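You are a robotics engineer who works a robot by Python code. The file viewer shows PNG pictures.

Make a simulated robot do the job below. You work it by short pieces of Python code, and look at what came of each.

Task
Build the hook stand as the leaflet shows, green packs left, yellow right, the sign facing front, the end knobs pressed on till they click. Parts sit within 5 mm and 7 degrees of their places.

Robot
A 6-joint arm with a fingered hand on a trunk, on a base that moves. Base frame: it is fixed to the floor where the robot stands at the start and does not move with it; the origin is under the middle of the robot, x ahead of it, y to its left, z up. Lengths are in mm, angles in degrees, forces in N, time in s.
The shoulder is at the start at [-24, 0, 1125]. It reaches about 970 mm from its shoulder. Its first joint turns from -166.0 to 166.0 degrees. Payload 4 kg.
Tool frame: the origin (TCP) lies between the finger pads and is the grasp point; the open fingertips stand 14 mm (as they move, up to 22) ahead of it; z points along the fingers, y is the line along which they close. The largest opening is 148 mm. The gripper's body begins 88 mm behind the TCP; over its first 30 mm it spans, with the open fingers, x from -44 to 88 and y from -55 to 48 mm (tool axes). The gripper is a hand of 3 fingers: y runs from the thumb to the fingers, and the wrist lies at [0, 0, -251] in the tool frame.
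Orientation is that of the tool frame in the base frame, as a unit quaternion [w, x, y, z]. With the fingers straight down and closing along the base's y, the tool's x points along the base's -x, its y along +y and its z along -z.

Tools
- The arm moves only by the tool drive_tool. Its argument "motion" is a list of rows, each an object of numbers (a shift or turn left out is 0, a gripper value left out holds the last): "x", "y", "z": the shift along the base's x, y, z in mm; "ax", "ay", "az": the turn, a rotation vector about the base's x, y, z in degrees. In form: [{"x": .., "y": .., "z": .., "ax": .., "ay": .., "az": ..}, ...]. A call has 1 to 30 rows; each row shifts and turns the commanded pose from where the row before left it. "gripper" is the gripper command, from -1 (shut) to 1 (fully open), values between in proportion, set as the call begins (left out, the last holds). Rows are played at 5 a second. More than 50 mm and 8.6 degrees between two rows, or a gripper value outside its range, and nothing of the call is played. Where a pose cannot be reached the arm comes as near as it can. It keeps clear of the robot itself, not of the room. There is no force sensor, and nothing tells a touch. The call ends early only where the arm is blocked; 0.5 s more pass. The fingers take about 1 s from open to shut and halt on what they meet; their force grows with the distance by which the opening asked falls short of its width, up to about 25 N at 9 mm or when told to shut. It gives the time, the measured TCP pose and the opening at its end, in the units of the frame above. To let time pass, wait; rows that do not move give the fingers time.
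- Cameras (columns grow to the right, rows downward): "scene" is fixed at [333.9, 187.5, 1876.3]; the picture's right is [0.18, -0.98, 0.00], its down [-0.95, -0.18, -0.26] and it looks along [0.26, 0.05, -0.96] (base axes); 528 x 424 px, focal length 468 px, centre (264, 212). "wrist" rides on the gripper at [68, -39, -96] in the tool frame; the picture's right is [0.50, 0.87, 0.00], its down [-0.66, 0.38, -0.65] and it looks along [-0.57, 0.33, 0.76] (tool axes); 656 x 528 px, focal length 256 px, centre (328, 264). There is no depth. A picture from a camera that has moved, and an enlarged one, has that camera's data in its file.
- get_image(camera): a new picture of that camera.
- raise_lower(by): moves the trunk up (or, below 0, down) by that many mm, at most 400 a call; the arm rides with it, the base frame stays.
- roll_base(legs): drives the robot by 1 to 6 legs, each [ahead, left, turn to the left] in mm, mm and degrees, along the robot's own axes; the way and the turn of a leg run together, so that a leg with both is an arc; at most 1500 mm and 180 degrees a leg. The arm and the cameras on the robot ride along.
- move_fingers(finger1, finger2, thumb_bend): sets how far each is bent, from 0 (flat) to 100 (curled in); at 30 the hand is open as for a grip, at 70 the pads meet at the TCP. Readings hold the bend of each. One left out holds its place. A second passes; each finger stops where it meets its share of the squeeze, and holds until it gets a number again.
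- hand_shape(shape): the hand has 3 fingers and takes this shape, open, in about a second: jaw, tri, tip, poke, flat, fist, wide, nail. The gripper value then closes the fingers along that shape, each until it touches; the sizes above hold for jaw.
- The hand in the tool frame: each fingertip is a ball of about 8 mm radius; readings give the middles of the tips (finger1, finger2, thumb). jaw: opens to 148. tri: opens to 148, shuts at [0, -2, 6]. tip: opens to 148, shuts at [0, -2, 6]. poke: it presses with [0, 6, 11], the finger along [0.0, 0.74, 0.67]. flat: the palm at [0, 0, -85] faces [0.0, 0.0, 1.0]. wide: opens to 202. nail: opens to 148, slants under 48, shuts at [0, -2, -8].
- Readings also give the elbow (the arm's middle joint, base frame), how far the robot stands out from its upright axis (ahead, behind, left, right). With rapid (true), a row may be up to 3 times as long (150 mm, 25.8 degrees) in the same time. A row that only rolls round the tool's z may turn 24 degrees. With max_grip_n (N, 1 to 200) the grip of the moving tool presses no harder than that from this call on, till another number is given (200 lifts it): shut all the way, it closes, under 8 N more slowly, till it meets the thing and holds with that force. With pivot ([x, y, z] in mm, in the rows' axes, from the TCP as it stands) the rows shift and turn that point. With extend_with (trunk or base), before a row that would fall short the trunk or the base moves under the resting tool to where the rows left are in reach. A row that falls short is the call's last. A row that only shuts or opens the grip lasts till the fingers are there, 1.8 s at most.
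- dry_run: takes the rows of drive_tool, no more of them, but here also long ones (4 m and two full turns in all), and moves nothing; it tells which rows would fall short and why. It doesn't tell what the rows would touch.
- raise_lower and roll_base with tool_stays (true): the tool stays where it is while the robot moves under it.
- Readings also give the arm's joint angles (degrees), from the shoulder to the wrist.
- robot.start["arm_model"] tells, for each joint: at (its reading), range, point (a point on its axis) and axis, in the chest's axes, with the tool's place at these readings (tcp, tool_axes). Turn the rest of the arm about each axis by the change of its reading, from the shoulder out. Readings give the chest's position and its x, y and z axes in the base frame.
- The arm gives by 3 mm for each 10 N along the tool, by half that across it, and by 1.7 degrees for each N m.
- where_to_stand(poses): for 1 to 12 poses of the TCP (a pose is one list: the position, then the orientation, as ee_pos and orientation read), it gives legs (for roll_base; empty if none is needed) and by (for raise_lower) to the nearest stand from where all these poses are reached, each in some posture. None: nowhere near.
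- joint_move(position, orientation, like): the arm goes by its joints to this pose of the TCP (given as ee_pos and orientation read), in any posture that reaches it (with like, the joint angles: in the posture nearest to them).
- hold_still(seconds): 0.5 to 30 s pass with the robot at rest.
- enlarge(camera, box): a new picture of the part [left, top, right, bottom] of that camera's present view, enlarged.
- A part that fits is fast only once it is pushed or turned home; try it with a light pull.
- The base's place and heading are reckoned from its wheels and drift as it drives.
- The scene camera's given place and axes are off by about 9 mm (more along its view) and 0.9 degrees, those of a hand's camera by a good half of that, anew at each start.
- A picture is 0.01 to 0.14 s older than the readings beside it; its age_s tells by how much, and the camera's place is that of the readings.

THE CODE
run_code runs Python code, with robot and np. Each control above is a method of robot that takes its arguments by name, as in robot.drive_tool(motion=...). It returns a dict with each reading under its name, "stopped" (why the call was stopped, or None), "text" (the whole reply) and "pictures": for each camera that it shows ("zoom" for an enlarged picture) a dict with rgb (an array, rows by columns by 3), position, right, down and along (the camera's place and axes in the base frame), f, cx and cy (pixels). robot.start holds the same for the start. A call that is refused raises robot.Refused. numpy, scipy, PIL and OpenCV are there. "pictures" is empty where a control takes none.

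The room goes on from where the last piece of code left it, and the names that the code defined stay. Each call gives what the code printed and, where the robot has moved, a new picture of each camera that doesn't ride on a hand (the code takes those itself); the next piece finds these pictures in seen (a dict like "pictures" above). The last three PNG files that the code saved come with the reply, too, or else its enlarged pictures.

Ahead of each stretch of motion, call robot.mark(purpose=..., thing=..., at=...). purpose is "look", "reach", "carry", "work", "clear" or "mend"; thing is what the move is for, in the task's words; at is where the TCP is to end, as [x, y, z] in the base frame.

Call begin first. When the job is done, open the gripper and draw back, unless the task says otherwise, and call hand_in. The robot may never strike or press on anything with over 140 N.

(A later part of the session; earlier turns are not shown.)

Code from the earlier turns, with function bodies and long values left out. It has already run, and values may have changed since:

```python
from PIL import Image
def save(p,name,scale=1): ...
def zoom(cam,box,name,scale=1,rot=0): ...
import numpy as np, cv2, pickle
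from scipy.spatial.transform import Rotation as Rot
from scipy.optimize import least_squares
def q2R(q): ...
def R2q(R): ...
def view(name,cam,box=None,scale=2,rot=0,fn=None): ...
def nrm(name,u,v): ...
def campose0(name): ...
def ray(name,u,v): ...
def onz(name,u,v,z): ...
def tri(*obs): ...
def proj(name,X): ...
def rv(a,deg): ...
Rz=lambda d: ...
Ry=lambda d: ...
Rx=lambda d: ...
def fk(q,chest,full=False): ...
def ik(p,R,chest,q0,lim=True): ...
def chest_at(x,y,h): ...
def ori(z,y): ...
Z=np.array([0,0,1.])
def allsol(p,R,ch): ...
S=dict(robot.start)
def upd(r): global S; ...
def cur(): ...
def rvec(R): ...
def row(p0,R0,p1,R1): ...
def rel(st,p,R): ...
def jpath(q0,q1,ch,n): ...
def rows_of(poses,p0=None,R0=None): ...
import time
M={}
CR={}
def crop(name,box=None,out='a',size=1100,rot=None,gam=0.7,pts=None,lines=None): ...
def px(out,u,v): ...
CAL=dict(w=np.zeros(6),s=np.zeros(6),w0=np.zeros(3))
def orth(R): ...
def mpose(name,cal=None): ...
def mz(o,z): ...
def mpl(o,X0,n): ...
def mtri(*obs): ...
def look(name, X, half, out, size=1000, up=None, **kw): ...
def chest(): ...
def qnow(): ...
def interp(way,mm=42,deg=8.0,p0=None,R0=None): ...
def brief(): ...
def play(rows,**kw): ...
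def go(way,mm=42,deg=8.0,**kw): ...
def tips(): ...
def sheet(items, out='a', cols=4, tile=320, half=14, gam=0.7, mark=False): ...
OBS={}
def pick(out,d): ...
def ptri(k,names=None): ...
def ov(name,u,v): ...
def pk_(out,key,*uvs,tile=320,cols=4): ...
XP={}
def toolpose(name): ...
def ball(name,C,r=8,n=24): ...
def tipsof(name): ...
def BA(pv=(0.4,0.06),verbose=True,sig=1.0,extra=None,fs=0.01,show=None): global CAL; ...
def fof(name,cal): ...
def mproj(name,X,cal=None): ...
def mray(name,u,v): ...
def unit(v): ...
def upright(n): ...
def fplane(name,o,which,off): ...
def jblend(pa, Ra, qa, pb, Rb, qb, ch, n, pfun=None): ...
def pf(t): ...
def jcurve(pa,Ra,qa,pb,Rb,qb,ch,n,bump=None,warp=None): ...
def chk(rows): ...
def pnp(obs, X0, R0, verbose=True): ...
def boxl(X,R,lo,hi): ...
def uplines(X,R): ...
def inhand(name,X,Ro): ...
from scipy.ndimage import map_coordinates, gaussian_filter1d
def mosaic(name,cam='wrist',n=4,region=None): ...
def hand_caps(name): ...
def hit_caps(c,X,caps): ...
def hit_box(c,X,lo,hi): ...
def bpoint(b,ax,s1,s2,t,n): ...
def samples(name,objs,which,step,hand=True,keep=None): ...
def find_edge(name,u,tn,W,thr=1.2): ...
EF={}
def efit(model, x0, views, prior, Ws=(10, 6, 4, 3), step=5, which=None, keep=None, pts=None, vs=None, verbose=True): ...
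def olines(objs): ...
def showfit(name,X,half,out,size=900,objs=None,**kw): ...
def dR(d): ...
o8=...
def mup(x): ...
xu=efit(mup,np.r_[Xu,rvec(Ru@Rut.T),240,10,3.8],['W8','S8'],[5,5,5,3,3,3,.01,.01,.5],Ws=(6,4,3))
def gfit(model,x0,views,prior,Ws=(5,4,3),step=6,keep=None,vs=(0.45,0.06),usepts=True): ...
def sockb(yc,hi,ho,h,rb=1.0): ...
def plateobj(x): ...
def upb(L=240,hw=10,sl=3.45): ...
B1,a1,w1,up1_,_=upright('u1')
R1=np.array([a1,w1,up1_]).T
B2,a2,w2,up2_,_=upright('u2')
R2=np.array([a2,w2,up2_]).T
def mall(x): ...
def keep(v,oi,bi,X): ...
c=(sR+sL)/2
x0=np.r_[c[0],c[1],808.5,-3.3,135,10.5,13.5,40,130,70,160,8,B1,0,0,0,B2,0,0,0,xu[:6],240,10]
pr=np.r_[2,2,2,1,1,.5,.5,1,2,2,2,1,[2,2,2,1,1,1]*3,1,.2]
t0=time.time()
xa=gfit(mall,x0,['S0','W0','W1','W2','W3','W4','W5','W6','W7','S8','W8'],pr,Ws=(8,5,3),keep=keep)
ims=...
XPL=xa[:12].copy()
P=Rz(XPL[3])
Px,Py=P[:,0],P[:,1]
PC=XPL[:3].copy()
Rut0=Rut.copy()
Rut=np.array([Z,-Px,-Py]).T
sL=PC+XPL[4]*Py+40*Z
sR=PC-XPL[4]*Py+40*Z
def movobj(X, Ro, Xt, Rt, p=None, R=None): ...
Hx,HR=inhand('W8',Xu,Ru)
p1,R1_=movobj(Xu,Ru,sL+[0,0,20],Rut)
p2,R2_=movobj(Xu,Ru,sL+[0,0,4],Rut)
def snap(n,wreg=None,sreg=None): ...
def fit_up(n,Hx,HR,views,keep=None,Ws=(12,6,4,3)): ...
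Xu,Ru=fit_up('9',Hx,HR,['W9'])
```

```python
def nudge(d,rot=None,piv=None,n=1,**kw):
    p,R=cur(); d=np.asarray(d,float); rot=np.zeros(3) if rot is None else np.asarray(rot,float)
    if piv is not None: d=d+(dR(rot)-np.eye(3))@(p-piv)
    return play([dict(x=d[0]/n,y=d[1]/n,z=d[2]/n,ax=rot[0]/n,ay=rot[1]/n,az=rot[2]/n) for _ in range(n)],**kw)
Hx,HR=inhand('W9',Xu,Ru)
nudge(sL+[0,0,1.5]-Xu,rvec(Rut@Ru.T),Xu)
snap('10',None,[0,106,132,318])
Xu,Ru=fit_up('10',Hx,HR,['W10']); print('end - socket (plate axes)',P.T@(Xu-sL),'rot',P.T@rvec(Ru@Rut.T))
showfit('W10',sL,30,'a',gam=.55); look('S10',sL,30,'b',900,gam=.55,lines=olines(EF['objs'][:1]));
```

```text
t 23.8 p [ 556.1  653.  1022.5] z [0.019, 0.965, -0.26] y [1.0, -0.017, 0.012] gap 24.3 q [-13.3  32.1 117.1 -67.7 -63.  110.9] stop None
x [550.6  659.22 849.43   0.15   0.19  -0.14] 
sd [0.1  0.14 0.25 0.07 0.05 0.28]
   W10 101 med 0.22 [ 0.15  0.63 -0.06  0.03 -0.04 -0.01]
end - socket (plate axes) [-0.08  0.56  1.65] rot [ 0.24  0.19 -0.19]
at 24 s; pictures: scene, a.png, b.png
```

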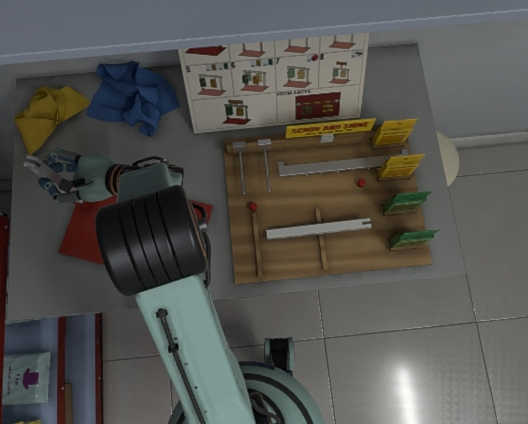

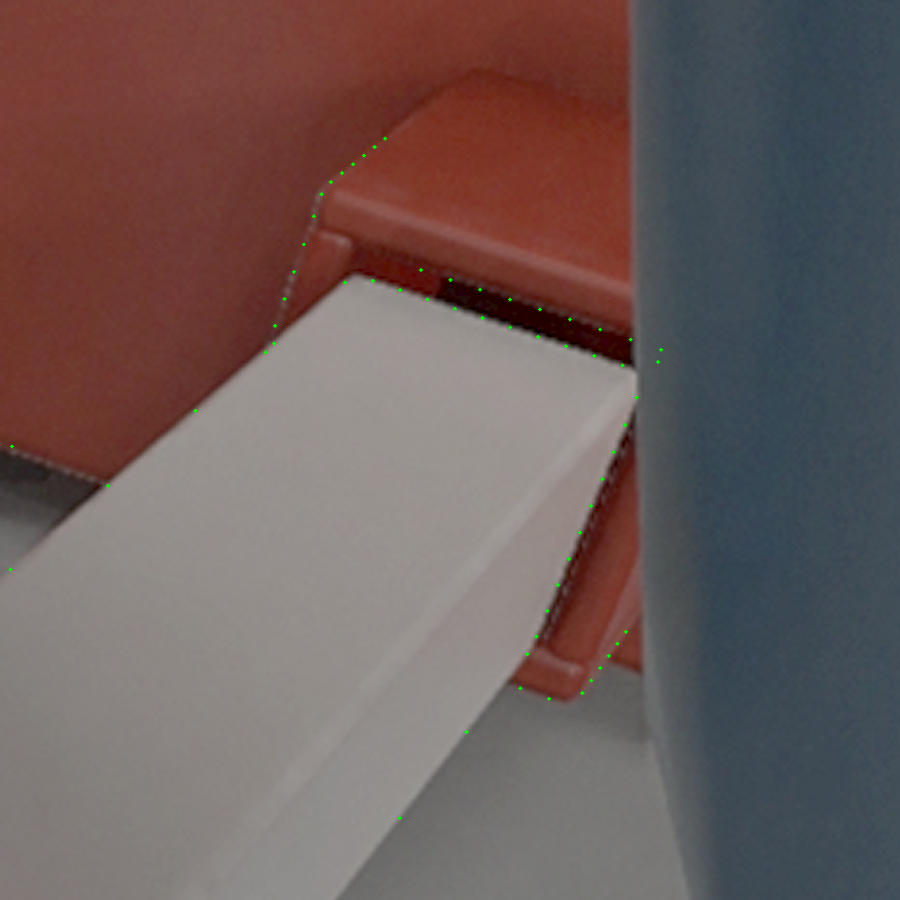

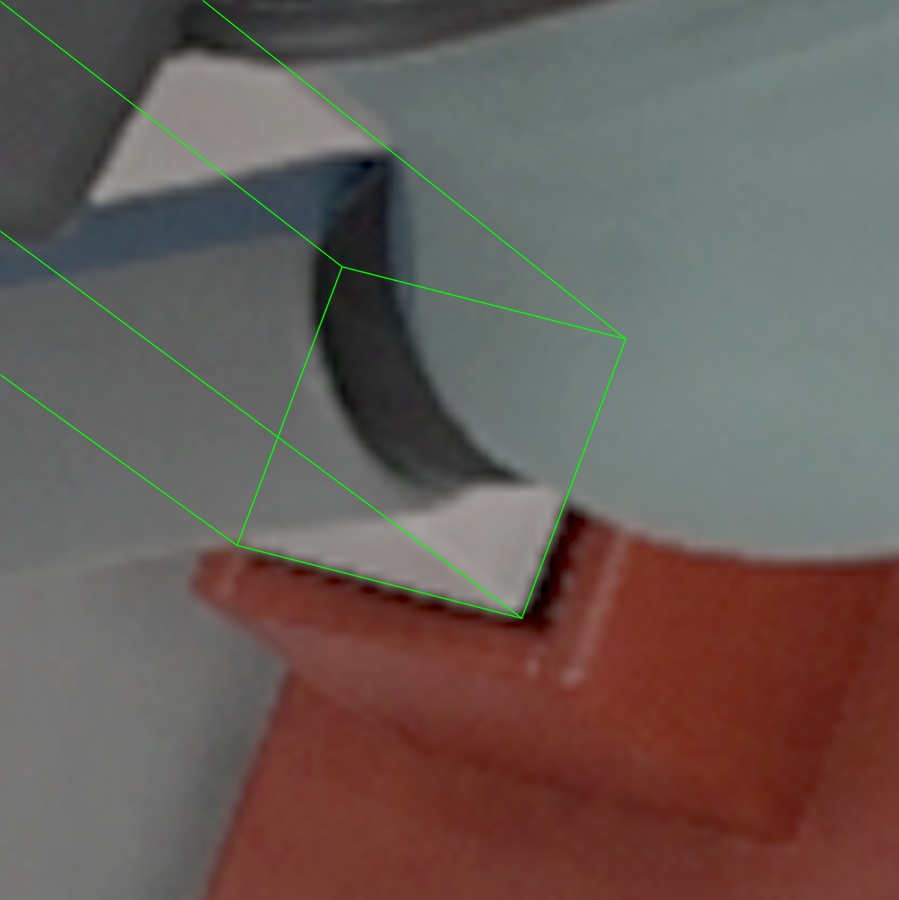

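```python
Hx,HR=inhand('W10',Xu,Ru)
d=-0.55*Py+0.05*Px
play([dict(x=d[0],y=d[1],z=-0.5),dict(z=-1),dict(z=-2.5),dict(z=-3)]); print(S['fingertips'])
snap('11',None,[0,106,132,318])
Xu,Ru=fit_up('11',Hx,HR,['W11']); print('end - socket (plate axes)',P.T@(Xu-sL),'rot',P.T@rvec(Ru@Rut.T),inhand('W11',Xu,Ru)[0]-Hx)
look('W11',sL,30,'a',gam=.55); look('S11',sL,30,'b',900,gam=.55);
```

```text
t 24.9 p [ 556.3  651.9 1015.9] z [0.018, 0.966, -0.259] y [1.0, -0.016, 0.011] gap 24.3 q [-13.2  33.1 117.  -67.4 -63.3 110.1] stop None
[[5.1, 8.8, 1.6], [-5.4, 9.7, 1.6], [-0.4, -21.0, 5.2]]
x [550.79 658.6  842.86  -0.03  -0.21   0.05] 
sd [0.3  0.59 0.23 0.14 0.08 0.37]
   W11 80 med 0.28 [ 0.75  0.54 -0.05  0.04 -0.09 -0.04]
end - socket (plate axes) [ 0.15 -0.05 -4.91] rot [ 0.28  0.05 -0.09] [0.1  0.18 0.28]
at 25 s; pictures: scene, a.png, b.png
```

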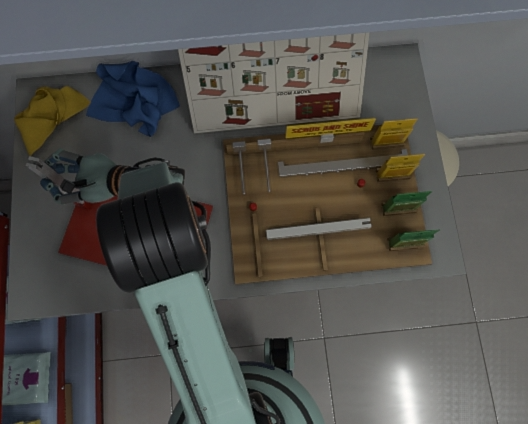

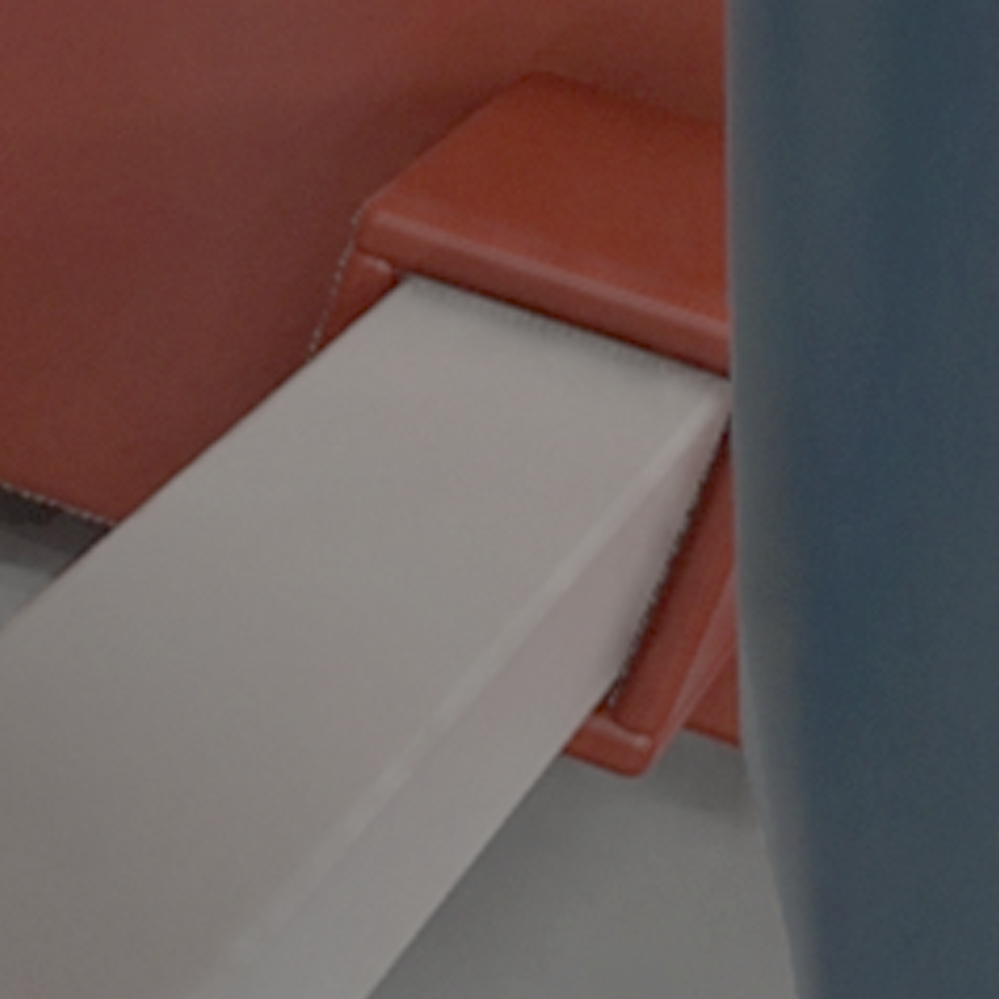

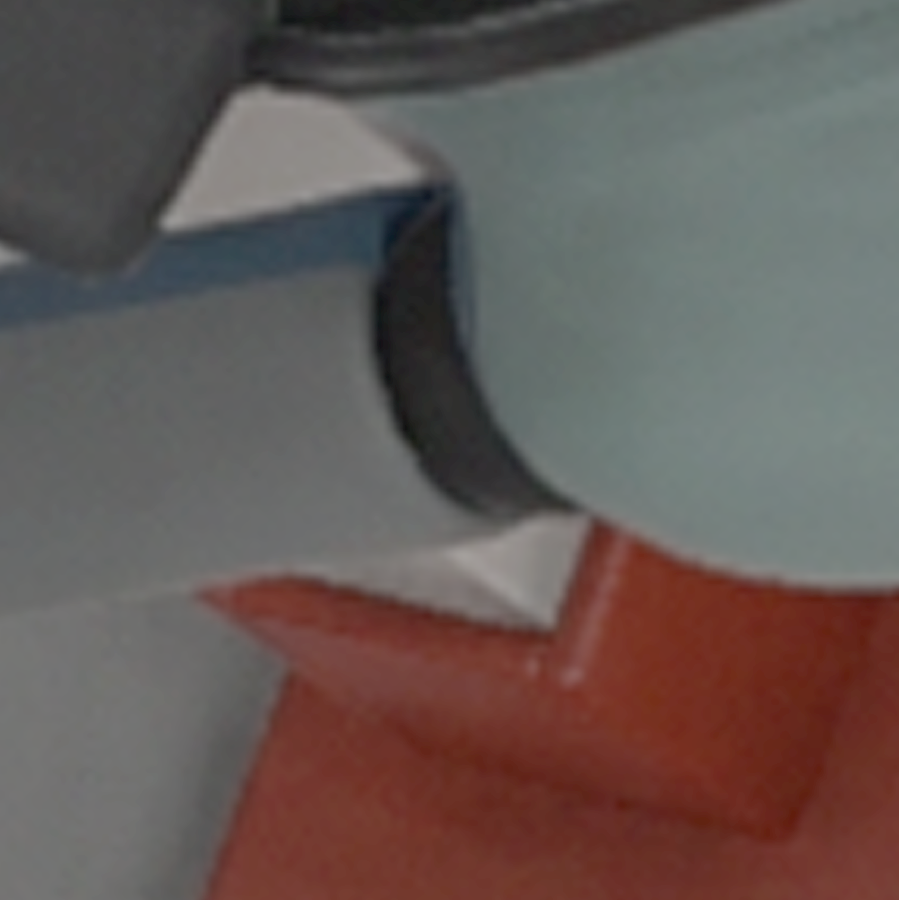

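```python
robot.mark(purpose='work',thing='upright',at=[556,652,979])
play([dict(z=-7)]*4+[dict(z=-5),dict(z=-4)]); print(S['fingertips'])
snap('12',None,[0,106,132,318])
kp=lambda v,oi,bi,X: not(oi==0 and X[2]<855)
Xu,Ru=fit_up('12',Hx,HR,['W12'],keep=kp); print('end - socket (plate axes)',P.T@(Xu-sL),'rot',P.T@rvec(Ru@Rut.T),inhand('W12',Xu,Ru)[0]-Hx)
showfit('W12',sL+[0,0,150],80,'a',gam=.55);
```

```text
t 26.3 p [556.  652.1 982.9] z [0.015, 0.967, -0.254] y [1.0, -0.013, 0.012] gap 24.3 q [-13.1  38.1 116.  -65.7 -65.1 105.9] stop None
[[5.1, 8.8, 1.6], [-5.4, 9.7, 1.6], [-0.4, -21.0, 5.2]]
x [550.49 658.66 808.04  -0.22  -0.16  -0.24] 
sd [0.36 0.69 0.21 0.16 0.09 0.37]
   W12 76 med 0.26 [-0.51 -0.34 -0.36 -0.06  0.02 -0.01]
end - socket (plate axes) [ -0.15  -0.   -39.73] rot [ 0.38  0.06 -0.19] [-1.95  0.09 -0.22]
at 26 s; pictures: scene, a.png
```

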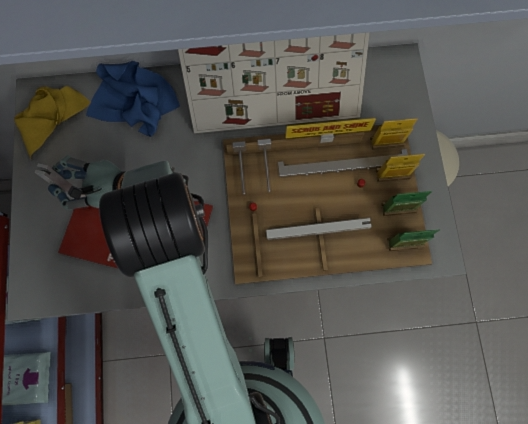

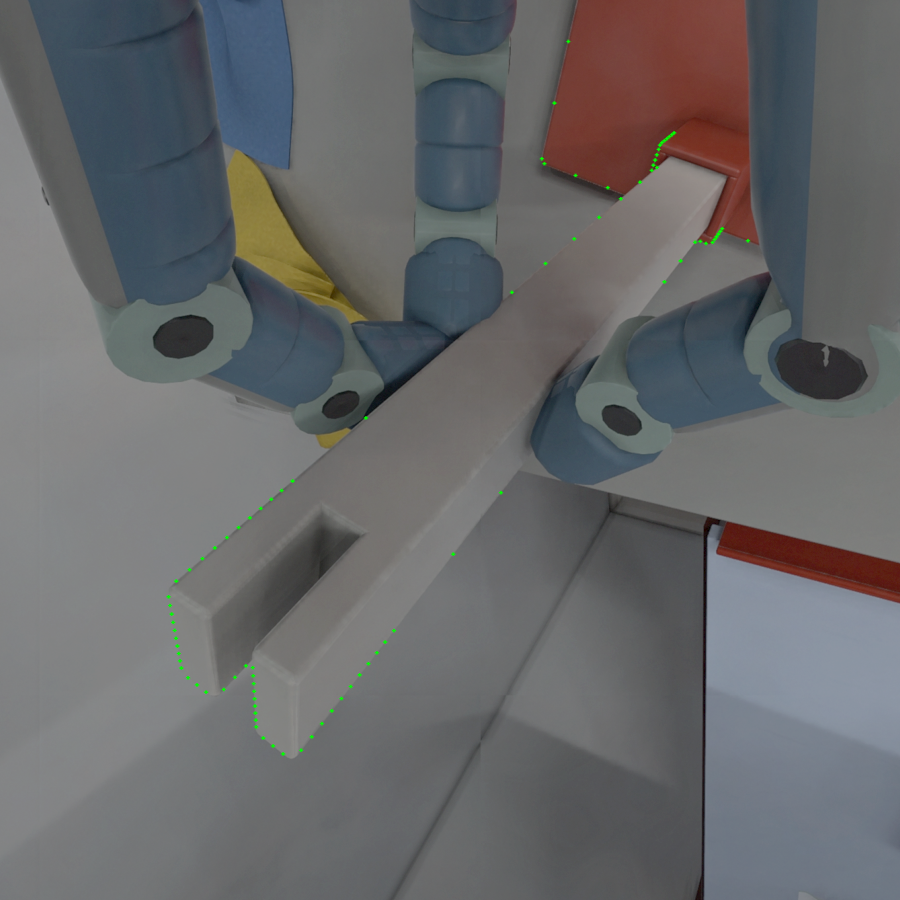

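```python
for n in ['W4','W5','W6','W7','W8','W9','W10','W11','W12']:
    p,R=toolpose(n); print(n,R.T@(M[n]['pos']-p),rvec(R.T@orth(M[n]['R'])@ (toolpose('W0')[1].T@orth(M['W0']['R'])).T),M[n]['pos'],M[n]['S']['chest position'])
r=robot.get_image(camera='wrist'); print(r['text'],r['pictures']['wrist']['position'], r.keys())
print(S['text'])
```

```text
W4 [ 68.72 -39.9  -95.43] [-0.    0.11  0.  ] [586.2 -26.4 980.1] [141.2, 186.3, 1130.4]
W5 [ 68.74 -39.13 -94.69] [-0.06  0.02 -0.15] [586.1 -27.1 929.2] [141.3, 186.1, 1130.4]
W6 [ 66.62 -39.81 -95.72] [-0.06 -0.01 -0.03] [586.3 -24.9 999.9] [141.3, 186.1, 1130.4]
W7 [ 67.27 -40.56 -95.36] [-0.03 -0.16 -0.04] [ 675.1  240.2 1165. ] [141.4, 186.2, 1130.4]
W8 [ 68.32 -38.86 -95.6 ] [ 0.03  0.01 -0.07] [ 514.7  576.5 1153.1] [141.3, 186.0, 1130.4]
W9 [ 66.83 -38.45 -96.61] [ 0.03 -0.05 -0.16] [ 515.8  577.9 1114.6] [141.3, 186.2, 1130.4]
W10 [ 66.77 -38.44 -97.04] [0.1  0.03 0.04] [ 515.3  577.3 1111.7] [141.4, 186.3, 1130.4]
W11 [ 66.83 -40.02 -96.63] [-0.01  0.   -0.1 ] [ 514.1  576.5 1105. ] [141.5, 186.3, 1130.4]
W12 [ 65.73 -38.73 -95.31] [-0.19 -0.07 -0.07] [ 515.3  577.1 1070.2] [141.2, 186.1, 1130.5]
taken [ 515.3  577.1 1070.2] dict_keys(['stopped', 'text', 'taken', 'pictures'])
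time: 26.3
ee_pos: [556.0, 652.1, 982.9]
orientation: [-0.426, 0.561, 0.559, 0.438]
finger_gap: 24.3
shape: jaw
bend: [71.0, 71.0, 62.0]
fingertips: [[5.1, 8.8, 1.6], [-5.4, 9.7, 1.6], [-0.4, -21.0, 5.2]]
joint angles: [-13.1, 38.1, 0.0, 116.0, -65.7, -65.1, 105.9]
elbow: [427.6, 329.4, 1359.9]
joints allow a turn about the tool's z of: [60.0, -270.0]
trunk travel left (down, up): [-275.0, 42.0]
robot x, y, heading: [197.1, 199.3, 16.5]
stands out: [507.0, 278.0, 356.0, 260.0]
chest position: [141.2, 186.1, 1130.5]
chest axes: [[0.9513, 0.2787, -0.132], [-0.2811, 0.9597, 0.0001], [0.1267, 0.0371, 0.9912]]
at 26 s; pictures: none, as the robot has not moved
```

```python
CT=np.array([67.6,-39.1,-95.8])
CRt=Rot.from_matrix([toolpose(n)[1].T@orth(M[n]['R']) for n in M if n[0]=='W']).mean().as_matrix()
def cam2tool(p,Rc): R=Rc@CRt.T; return p-R@CT,R
def toolpose(name):
    m=M[name]
    if m['cam']=='scene':
        w='W'+name[1:]; m=M[w]; name=w
    p,R=m['pos'],orth(m['R'])
    if name in CAL and len(CAL[name])==6: p=p+CAL[name][:3]; R=dR(CAL[name][3:])@R
    if name=='W0': A=Rz(CAL['w0'][2]); p=A@p+[CAL['w0'][0],CAL['w0'][1],0]; R=A@R
    return cam2tool(p,R)
_cur={}
def cur():
    if _cur.get('t')!=S['time']:
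        z=robot.get_image(camera='wrist')['pictures']['wrist']
        _cur.update(t=S['time'],v=cam2tool(np.array(z['position'],float),orth(np.array([z['right'],z['down'],z['along']],float).T)))
    return _cur['v'][0].copy(),_cur['v'][1].copy()
print(cur())
look('W2',[850,-20,870],75,'a',1100,gam=.6); look('S0',[740,-70,870],190,'b',1300,gam=.6); look('W3',[650,-80,870],95,'c',1100,gam=.6);
```

```text
(array([556.69, 651.9 , 980.93]), array([[-0.01,  1.  ,  0.02],
       [ 0.25, -0.02,  0.97],
       [ 0.97,  0.01, -0.25]]))
at 26 s; pictures: a.png, b.png, c.png
```

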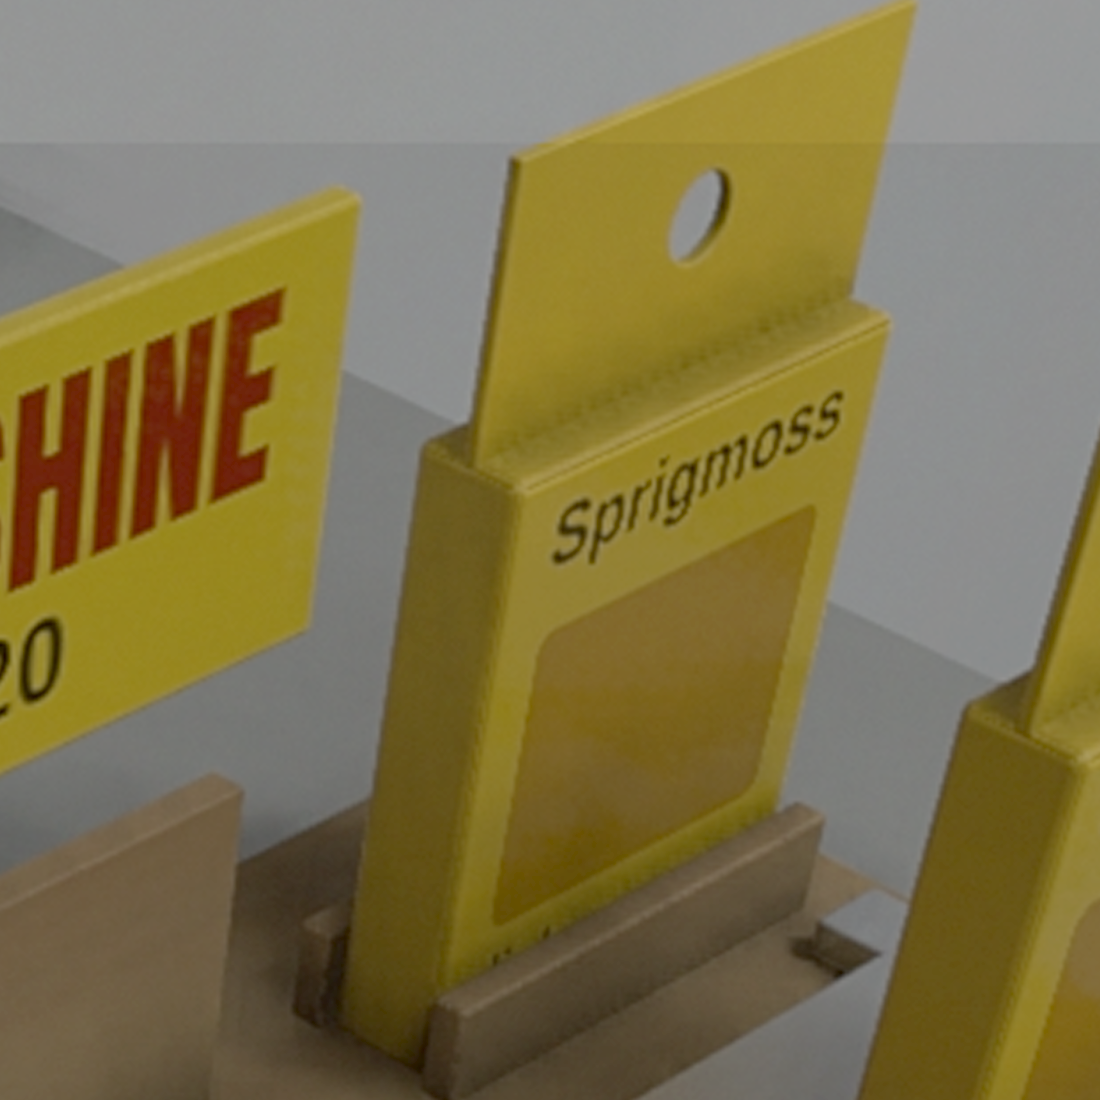

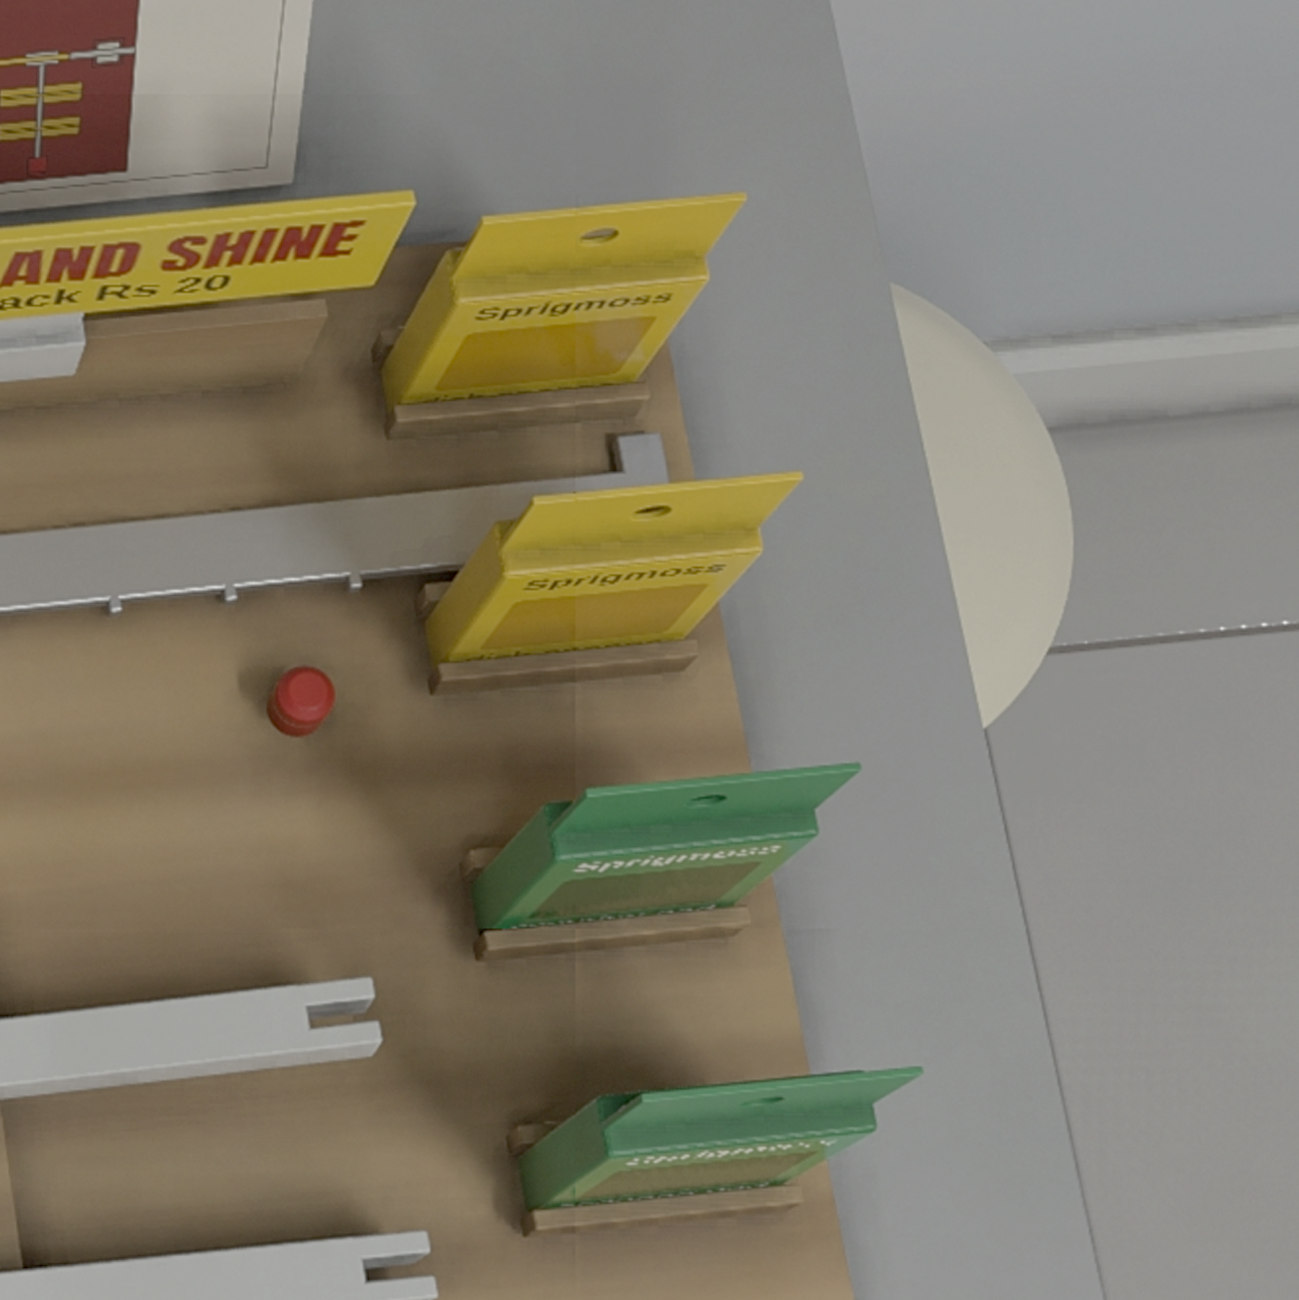

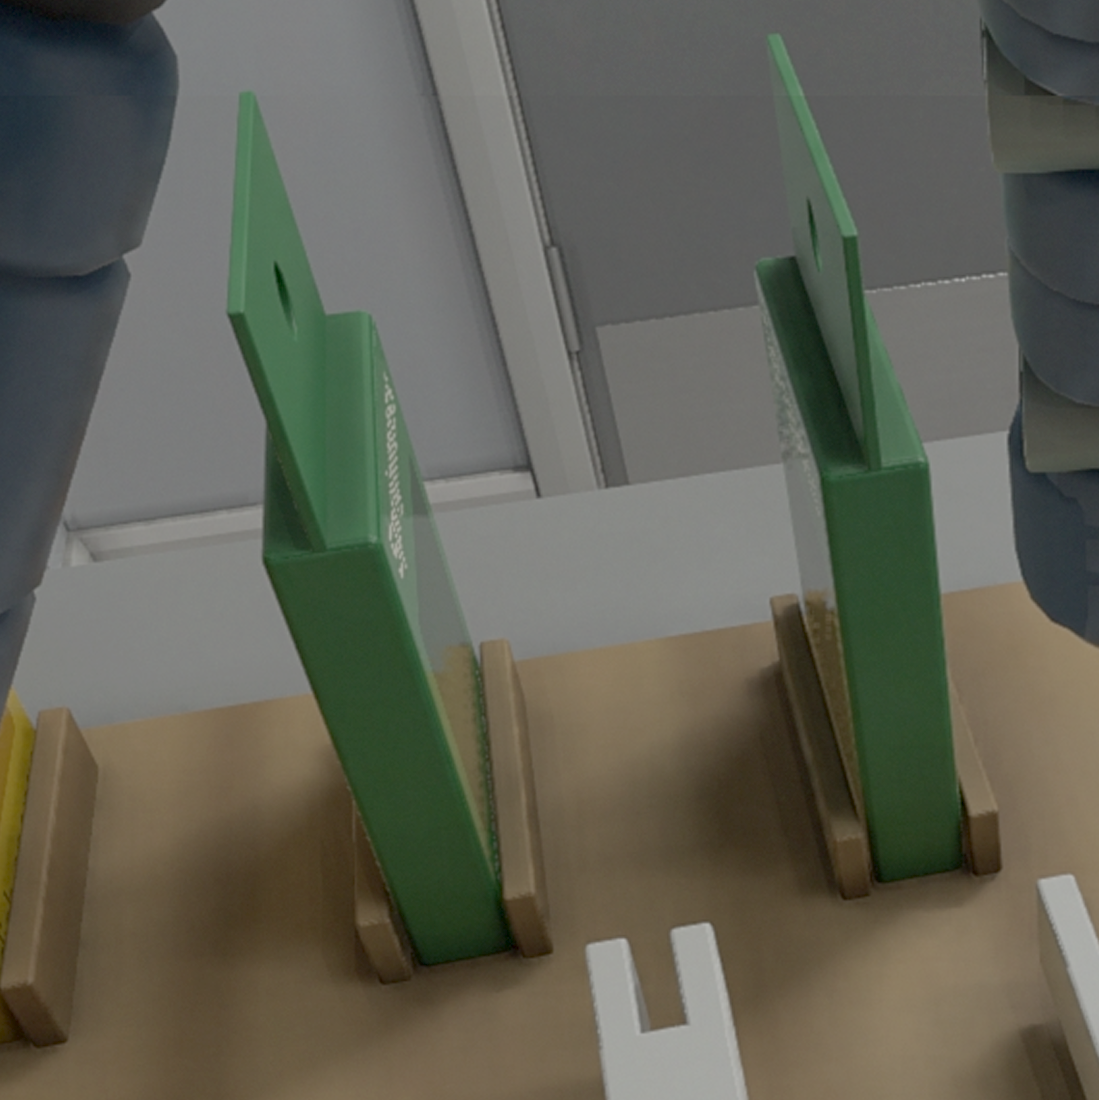

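```python
T=Rz(16.5); Tx,Ty=T[:,0],T[:,1]
c={}
c['Y2']=(mtri(px('a',516,157),px('b',483,218)),mtri(px('a',911,1),px('b',745,195)))
c['G2']=(mtri(px('c',236,315),px('b',586,790)),mtri(px('c',247,93),px('b',860,765)))
c['G1']=(mtri(px('c',849,236),px('b',639,1094)),mtri(px('c',775,35),px('b',921,1068)))
for k,v in c.items(): print(k,v)
print('hole',mtri(px('a',700,216),px('b',599,236)),'boxtop fl',mtri(px('a',519,491),px('b',457,298)), mz(px('c',875,883),806),mz(px('c',963,871),806))
zt=c['Y2'][0][0][2]
PK0={k:(v[0][0]+v[1][0])/2 for k,v in c.items()}; PK0['Y1']=(mz(px('b',534,497),zt)+mz(px('b',802,474),zt))/2
print(PK0)
def packb(hw=37.5,ht=8,H=135,hh=45,th=1): return [([-ht,-hw,-H],[ht,hw,-hh],1.2),([-th,-hw,-hh-1],[th,hw,0],0.3)]
names=['G1','G2','Y1','Y2']
def mpk(x): return [(x[5+4*i:8+4*i],Rz(x[8+4*i]),packb(*x[:5])) for i in range(4)]
x0=np.r_[np.linalg.norm(c['Y2'][0][0]-c['Y2'][1][0])/2,8,zt-806,42,1,np.concatenate([np.r_[PK0[k],16.5] for k in names])]
xp=efit(mpk,x0,['S0','W2','W3','W7'],[1,1,.7,3,.3]+[1,1,1,1]*4,Ws=(8,5,3),keep=lambda v,oi,bi,X:X[2]>825)
PKD=xp[:5]; PK={k:(xp[5+4*i:8+4*i],xp[8+4*i]) for i,k in enumerate(names)}; print(PKD,PK)
showfit('W2',[820,-40,870],90,'a',1100,gam=.6); showfit('W3',[650,-80,870],95,'c',1100,gam=.6);
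```

```text
Y2 ((array([834.98,   6.37, 931.27]), [0.31, 0.31]), (array([856.63, -65.87, 930.85]), [0.22, 0.22]))
G2 ((array([671.69, -42.58, 931.12]), [0.54, 0.54]), (array([ 693.27, -114.91,  931.37]), [0.25, 0.25]))
G1 ((array([590.03, -66.23, 931.78]), [0.59, 0.59]), (array([ 611.52, -139.31,  931.62]), [0.59, 0.59]))
hole (array([844.71, -30.1 , 914.57]), [0.08, 0.08]) boxtop fl (array([828.03,   3.33, 892.95]), [0.57, 0.57]) [598.62 -66.64 806.  ] [582.   -70.45 806.  ]
{'Y2': array([845.8 , -29.75, 931.06]), 'G2': array([682.48, -78.74, 931.25]), 'G1': array([ 600.77, -102.77,  931.7 ]), 'Y1': array([764.57, -54.23, 931.27])}
x [  37.87    8.8   125.27   37.57    1.12  600.58 -103.41  932.14   16.82  682.16  -78.82  931.68   16.9   763.9   -54.54  931.35   16.96  845.63  -29.77
  931.71   16.8 ] 
sd [0.05 0.04 0.7  0.13 0.03 0.06 0.1  0.23 0.07 0.09 0.11 0.16 0.07 0.09 0.09 0.16 0.09 0.08 0.07 0.07 0.08]
   S0 216 med 0.39 
   W2 100 med 0.34 
   W3 144 med 0.32 
   W7 85 med 0.21 
[ 37.87   8.8  125.27  37.57   1.12] {'G1': (array([ 600.58, -103.41,  932.14]), np.float64(16.816551740658838)), 'G2': (array([682.16, -78.82, 931.68]), np.float64(16.902023119750666)), 'Y1': (array([763.9 , -54.54, 931.35]), np.float64(16.961913920193766)), 'Y2': (array([845.63, -29.77, 931.71]), np.float64(16.804315778838347))}
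at 26 s; pictures: a.png, c.png
```

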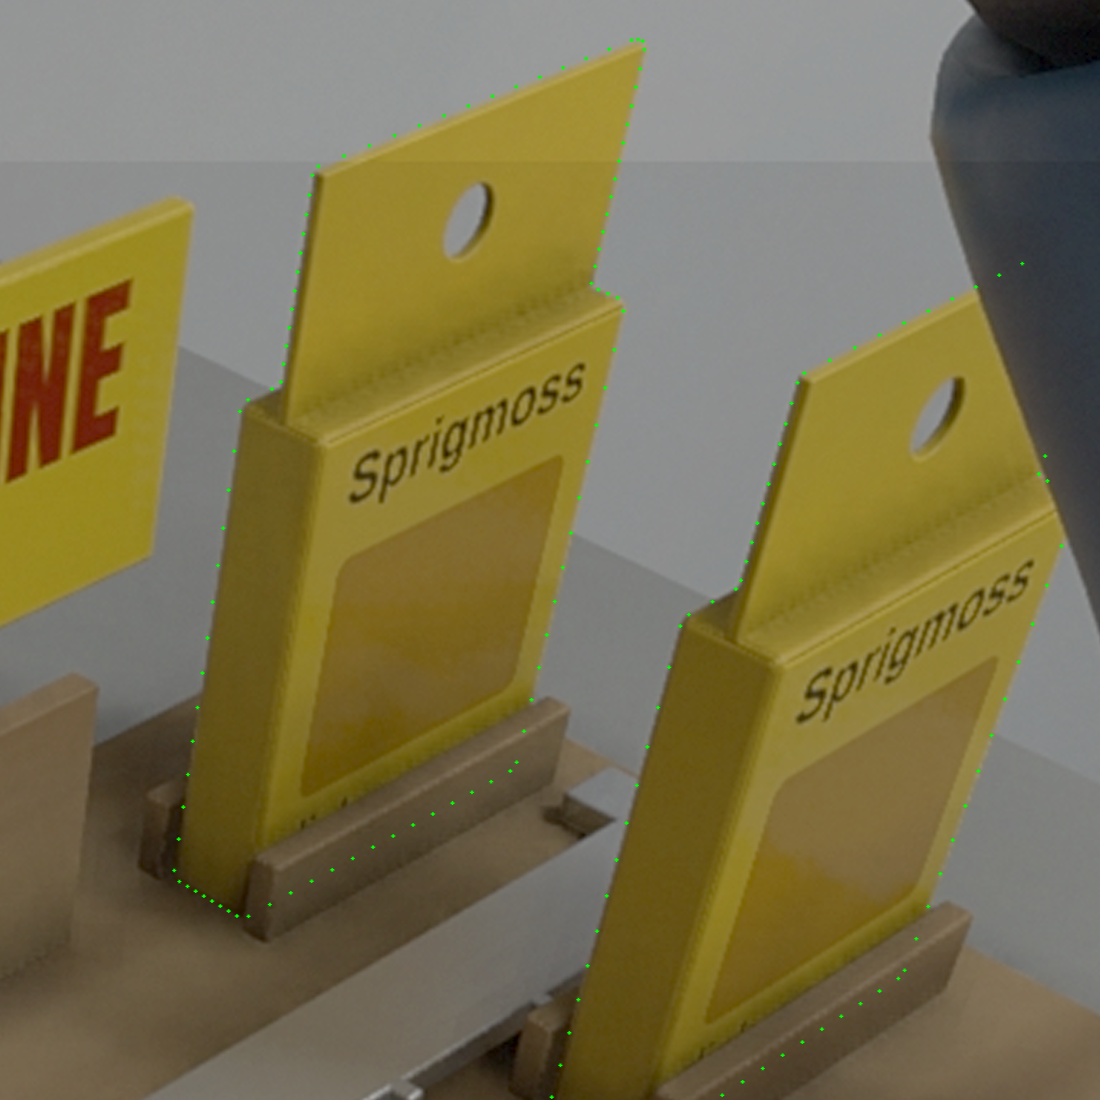

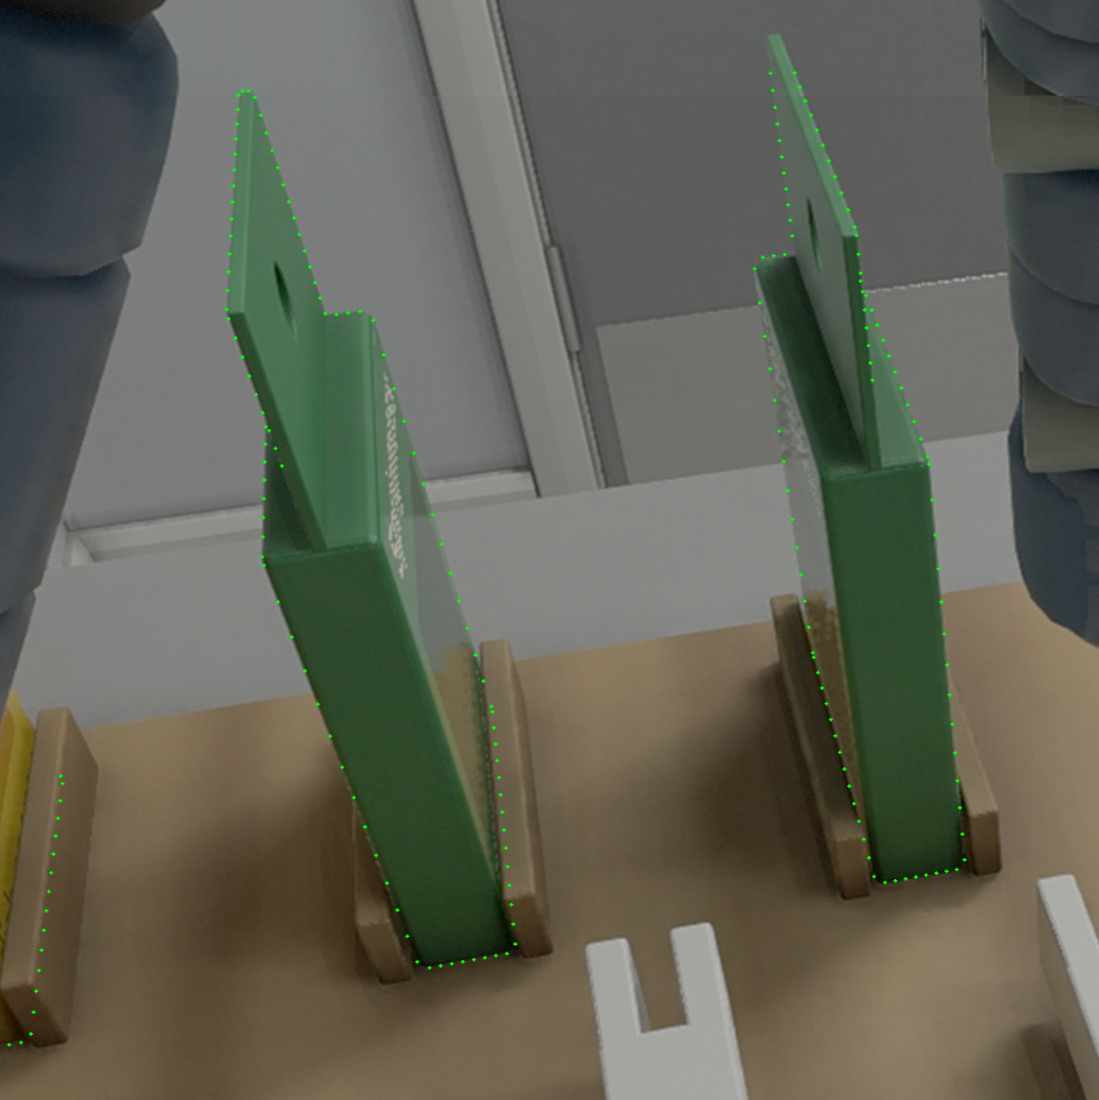

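```python
T=Rz(16.75); Tx,Ty=T[:,0],T[:,1]
B1=xa[12:15].copy(); RU1=dR(xa[15:18])@R1; a,w,up=RU1.T
Rg=np.array([a,-w,-up]).T; pg=B1+168*a-6.3*w+7*up; print(pg,RU1)
p0,R0=cur(); ch=chest()
pa=p0-70*R0[:,2]+[0,0,5]; ph=pg+45*up
qa,_=ik(pa,R0,ch,qnow()); qb,e=ik(ph,Rg,ch,np.array([33,28,114,8,28,139.])); print(qa,qb,e)
path=jcurve(pa,R0,qa,ph,Rg,qb,ch,25,bump=[0,-17,14,0,0,0],warp=[1,1,1,1,1,1])
for p,R,q in path[::2]: print(p.round(),'u',round(p@Tx),'wrist',(p-251*R[:,2]).round(),q.round())
rows=rows_of(interp([(pa,R0)],mm=25)+[(p,R) for p,R,q in path]); chk(rows)
```

```text
[597.56  56.41 836.95] [[ 0.29  0.96 -0.02]
 [-0.95  0.29  0.08]
 [ 0.08 -0.    1.  ]]
[ -4.77  32.83 122.64 -73.11 -68.94 105.83] [ 31.74  27.09 118.06  -0.45  25.93 148.56] 1.0627781306475433e-12
[ 576.  567. 1005.] u 715 wrist [ 548.  329. 1081.] [ -3.  30. 124. -70. -65. 108.]
[ 612.  526. 1008.] u 738 wrist [ 541.  306. 1104.] [ -0.  26. 127. -64. -58. 111.]
[ 641.  478. 1009.] u 751 wrist [ 533.  284. 1125.] [  3.  22. 130. -59. -50. 114.]
[ 662.  425. 1007.] u 756 wrist [ 525.  263. 1142.] [  5.  18. 132. -53. -42. 118.]
[ 675.  369. 1003.] u 752 wrist [ 519.  244. 1155.] [  8.  15. 134. -47. -35. 121.]
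[681. 313. 995.] u 742 wrist [ 516.  226. 1164.] [ 11.  14. 134. -41. -27. 125.]
[680. 258. 984.] u 725 wrist [ 518.  209. 1169.] [ 14.  13. 134. -35. -20. 128.]
[673. 208. 971.] u 705 wrist [ 523.  192. 1171.] [ 17.  13. 133. -30. -12. 131.]
[662. 164. 955.] u 681 wrist [ 533.  174. 1170.] [ 20.  15. 131. -24.  -4. 135.]
[648. 126. 937.] u 657 wrist [ 546.  154. 1165.] [ 23.  17. 129. -18.   3. 138.]
[631.  96. 918.] u 632 wrist [ 561.  132. 1156.] [ 26.  20. 126. -12.  11. 142.]
[614.  74. 899.] u 609 wrist [ 577.  107. 1145.] [ 29.  23. 122.  -6.  18. 145.]
[597.  60. 882.] u 589 wrist [ 591.   81. 1132.] [ 32.  27. 118.  -0.  26. 149.]
28 rows; max 28.9 7.1
every row is in reach
fingertips at the last pose, as now bent (base frame): [[588.0, 52.0, 880.0], [585.0, 62.0, 879.0], [616.0, 65.0, 875.0]]
at 26 s; pictures: scene
```

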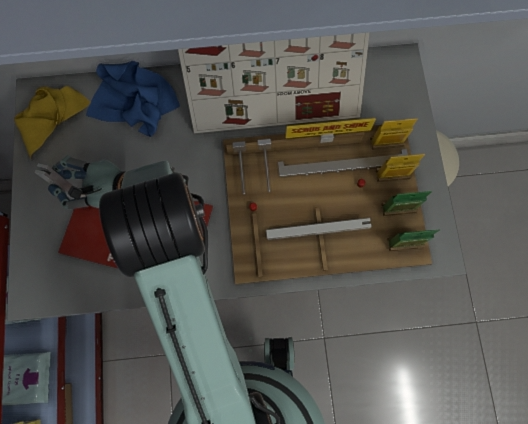

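```python
robot.mark(purpose='clear',thing='upright',at=pa.round().tolist())
r=upd(robot.drive_tool(motion=[{}],gripper=0.03)); brief(); print(S['fingertips'])
go([(pa,R0)],mm=25)
mosaic('W13')
robot.mark(purpose='reach',thing='upright',at=pg.round().tolist())
play(rows_of([(p,R) for p,R,q in path]))
mosaic('W14'); mosaic('S14','scene',region=[0,106,264,318])
crop('W13',None,'a',1000); crop('W14',None,'b',1000);
```

```text
t 27.8 p [556.03 650.87 979.7 ] z [0.017, 0.966, -0.256] y [1.0, -0.015, 0.01] gap 75.7 q [-13.1  38.2 116.1 -65.6 -65.  105.8] stop None
[[38.4, 23.4, 6.1], [-39.7, 22.6, 5.7], [0.6, -45.8, 5.9]]
t 28.9 p [ 555.87  584.16 1003.49] z [0.023, 0.966, -0.256] y [1.0, -0.018, 0.022] gap 75.8 q [ -5.1  32.6 122.8 -72.6 -68.6 105.3] stop None
t 34.3 p [595.42  60.29 880.33] z [0.018, -0.083, -0.996] y [-0.959, -0.284, 0.006] gap 75.8 q [ 31.4  26.9 118.2  -0.9  26.1 149.7] stop None
at 34 s; pictures: scene, a.png, b.png
```

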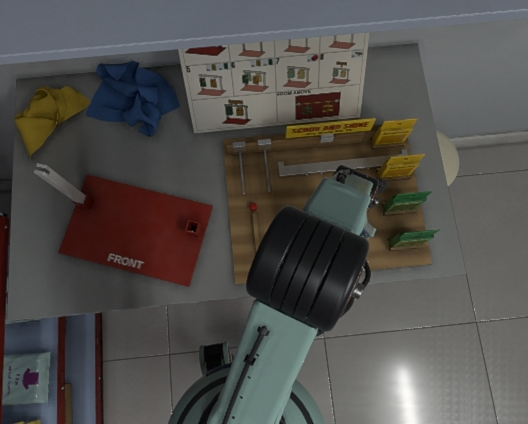

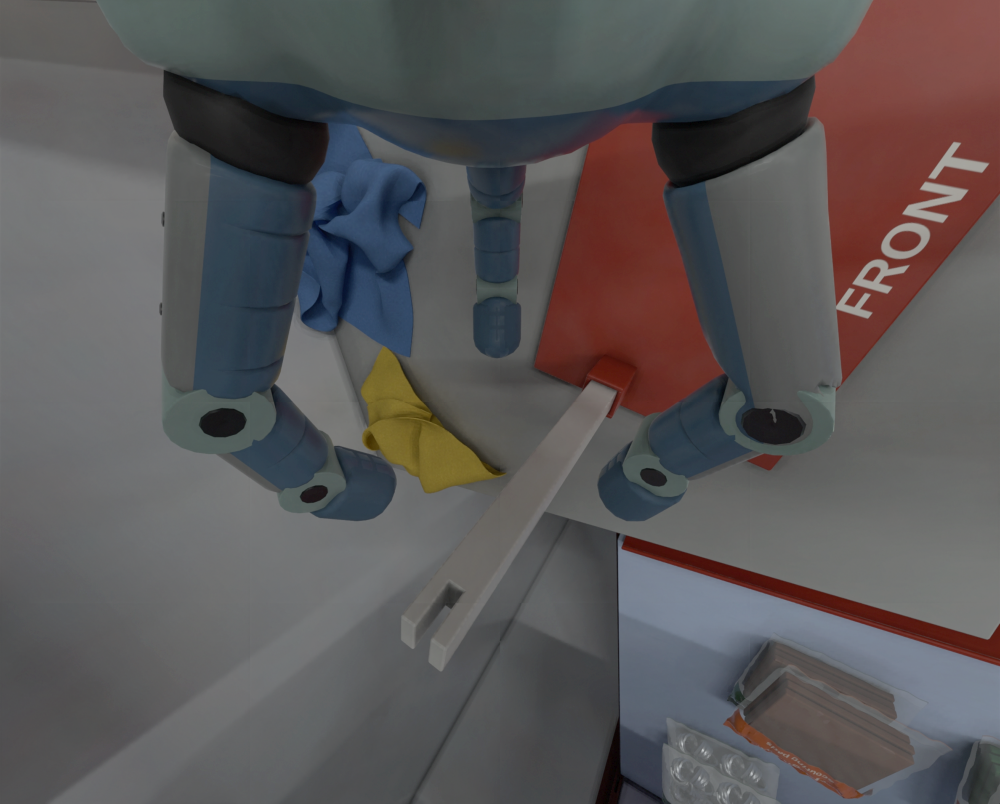

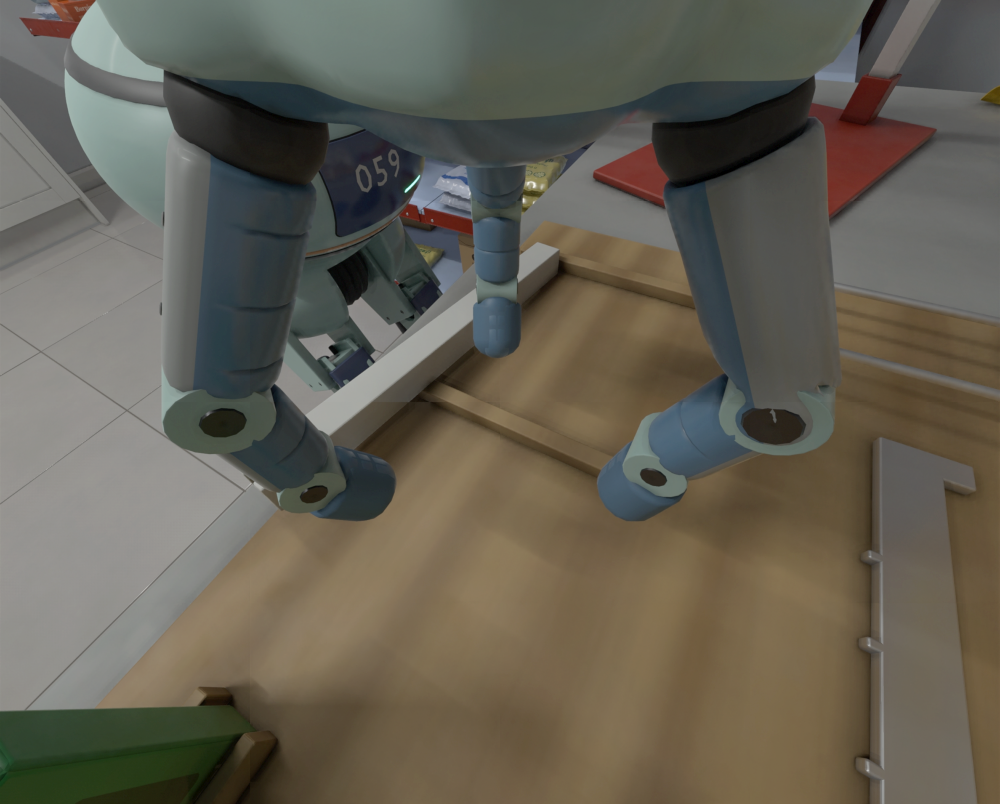

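```python
L1=olines([(B1,RU1,upb(240.5))]); L2=olines([(xa[18:21],dR(xa[21:24])@R2,upb(240.5))])
crop('W14',None,'a',1300,lines=L1+L2)
mosaic('S14','scene'); crop('S14',[850,500,1850,1250],'b',1200,lines=L1)
print(M['W14']['pos'],M['W14']['R'],S['text'])
```

```text
[650.3  14.8 981.3] [[-0.69 -0.56 -0.46]
 [-0.72  0.57  0.39]
 [ 0.05  0.6  -0.8 ]] time: 34.3
ee_pos: [595.7, 61.5, 880.7]
orientation: [0.028, 0.8, -0.599, 0.032]
finger_gap: 75.8
shape: jaw
bend: [50.0, 49.0, 50.0]
fingertips: [[40.7, 22.5, 6.0], [-39.7, 22.6, 5.7], [0.6, -45.8, 5.9]]
joint angles: [31.4, 26.9, 0.0, 118.2, -0.9, 26.1, 149.7]
elbow: [405.6, 152.1, 1416.2]
joints allow a turn about the tool's z of: [20.0, -320.0]
trunk travel left (down, up): [-275.0, 42.0]
robot x, y, heading: [197.1, 199.3, 16.5]
stands out: [426.0, 278.0, 342.0, 330.0]
chest position: [141.4, 186.1, 1130.4]
chest axes: [[0.9512, 0.2786, -0.1323], [-0.2811, 0.9597, 0.0], [0.1269, 0.0372, 0.9912]]
at 34 s; pictures: a.png, b.png
```

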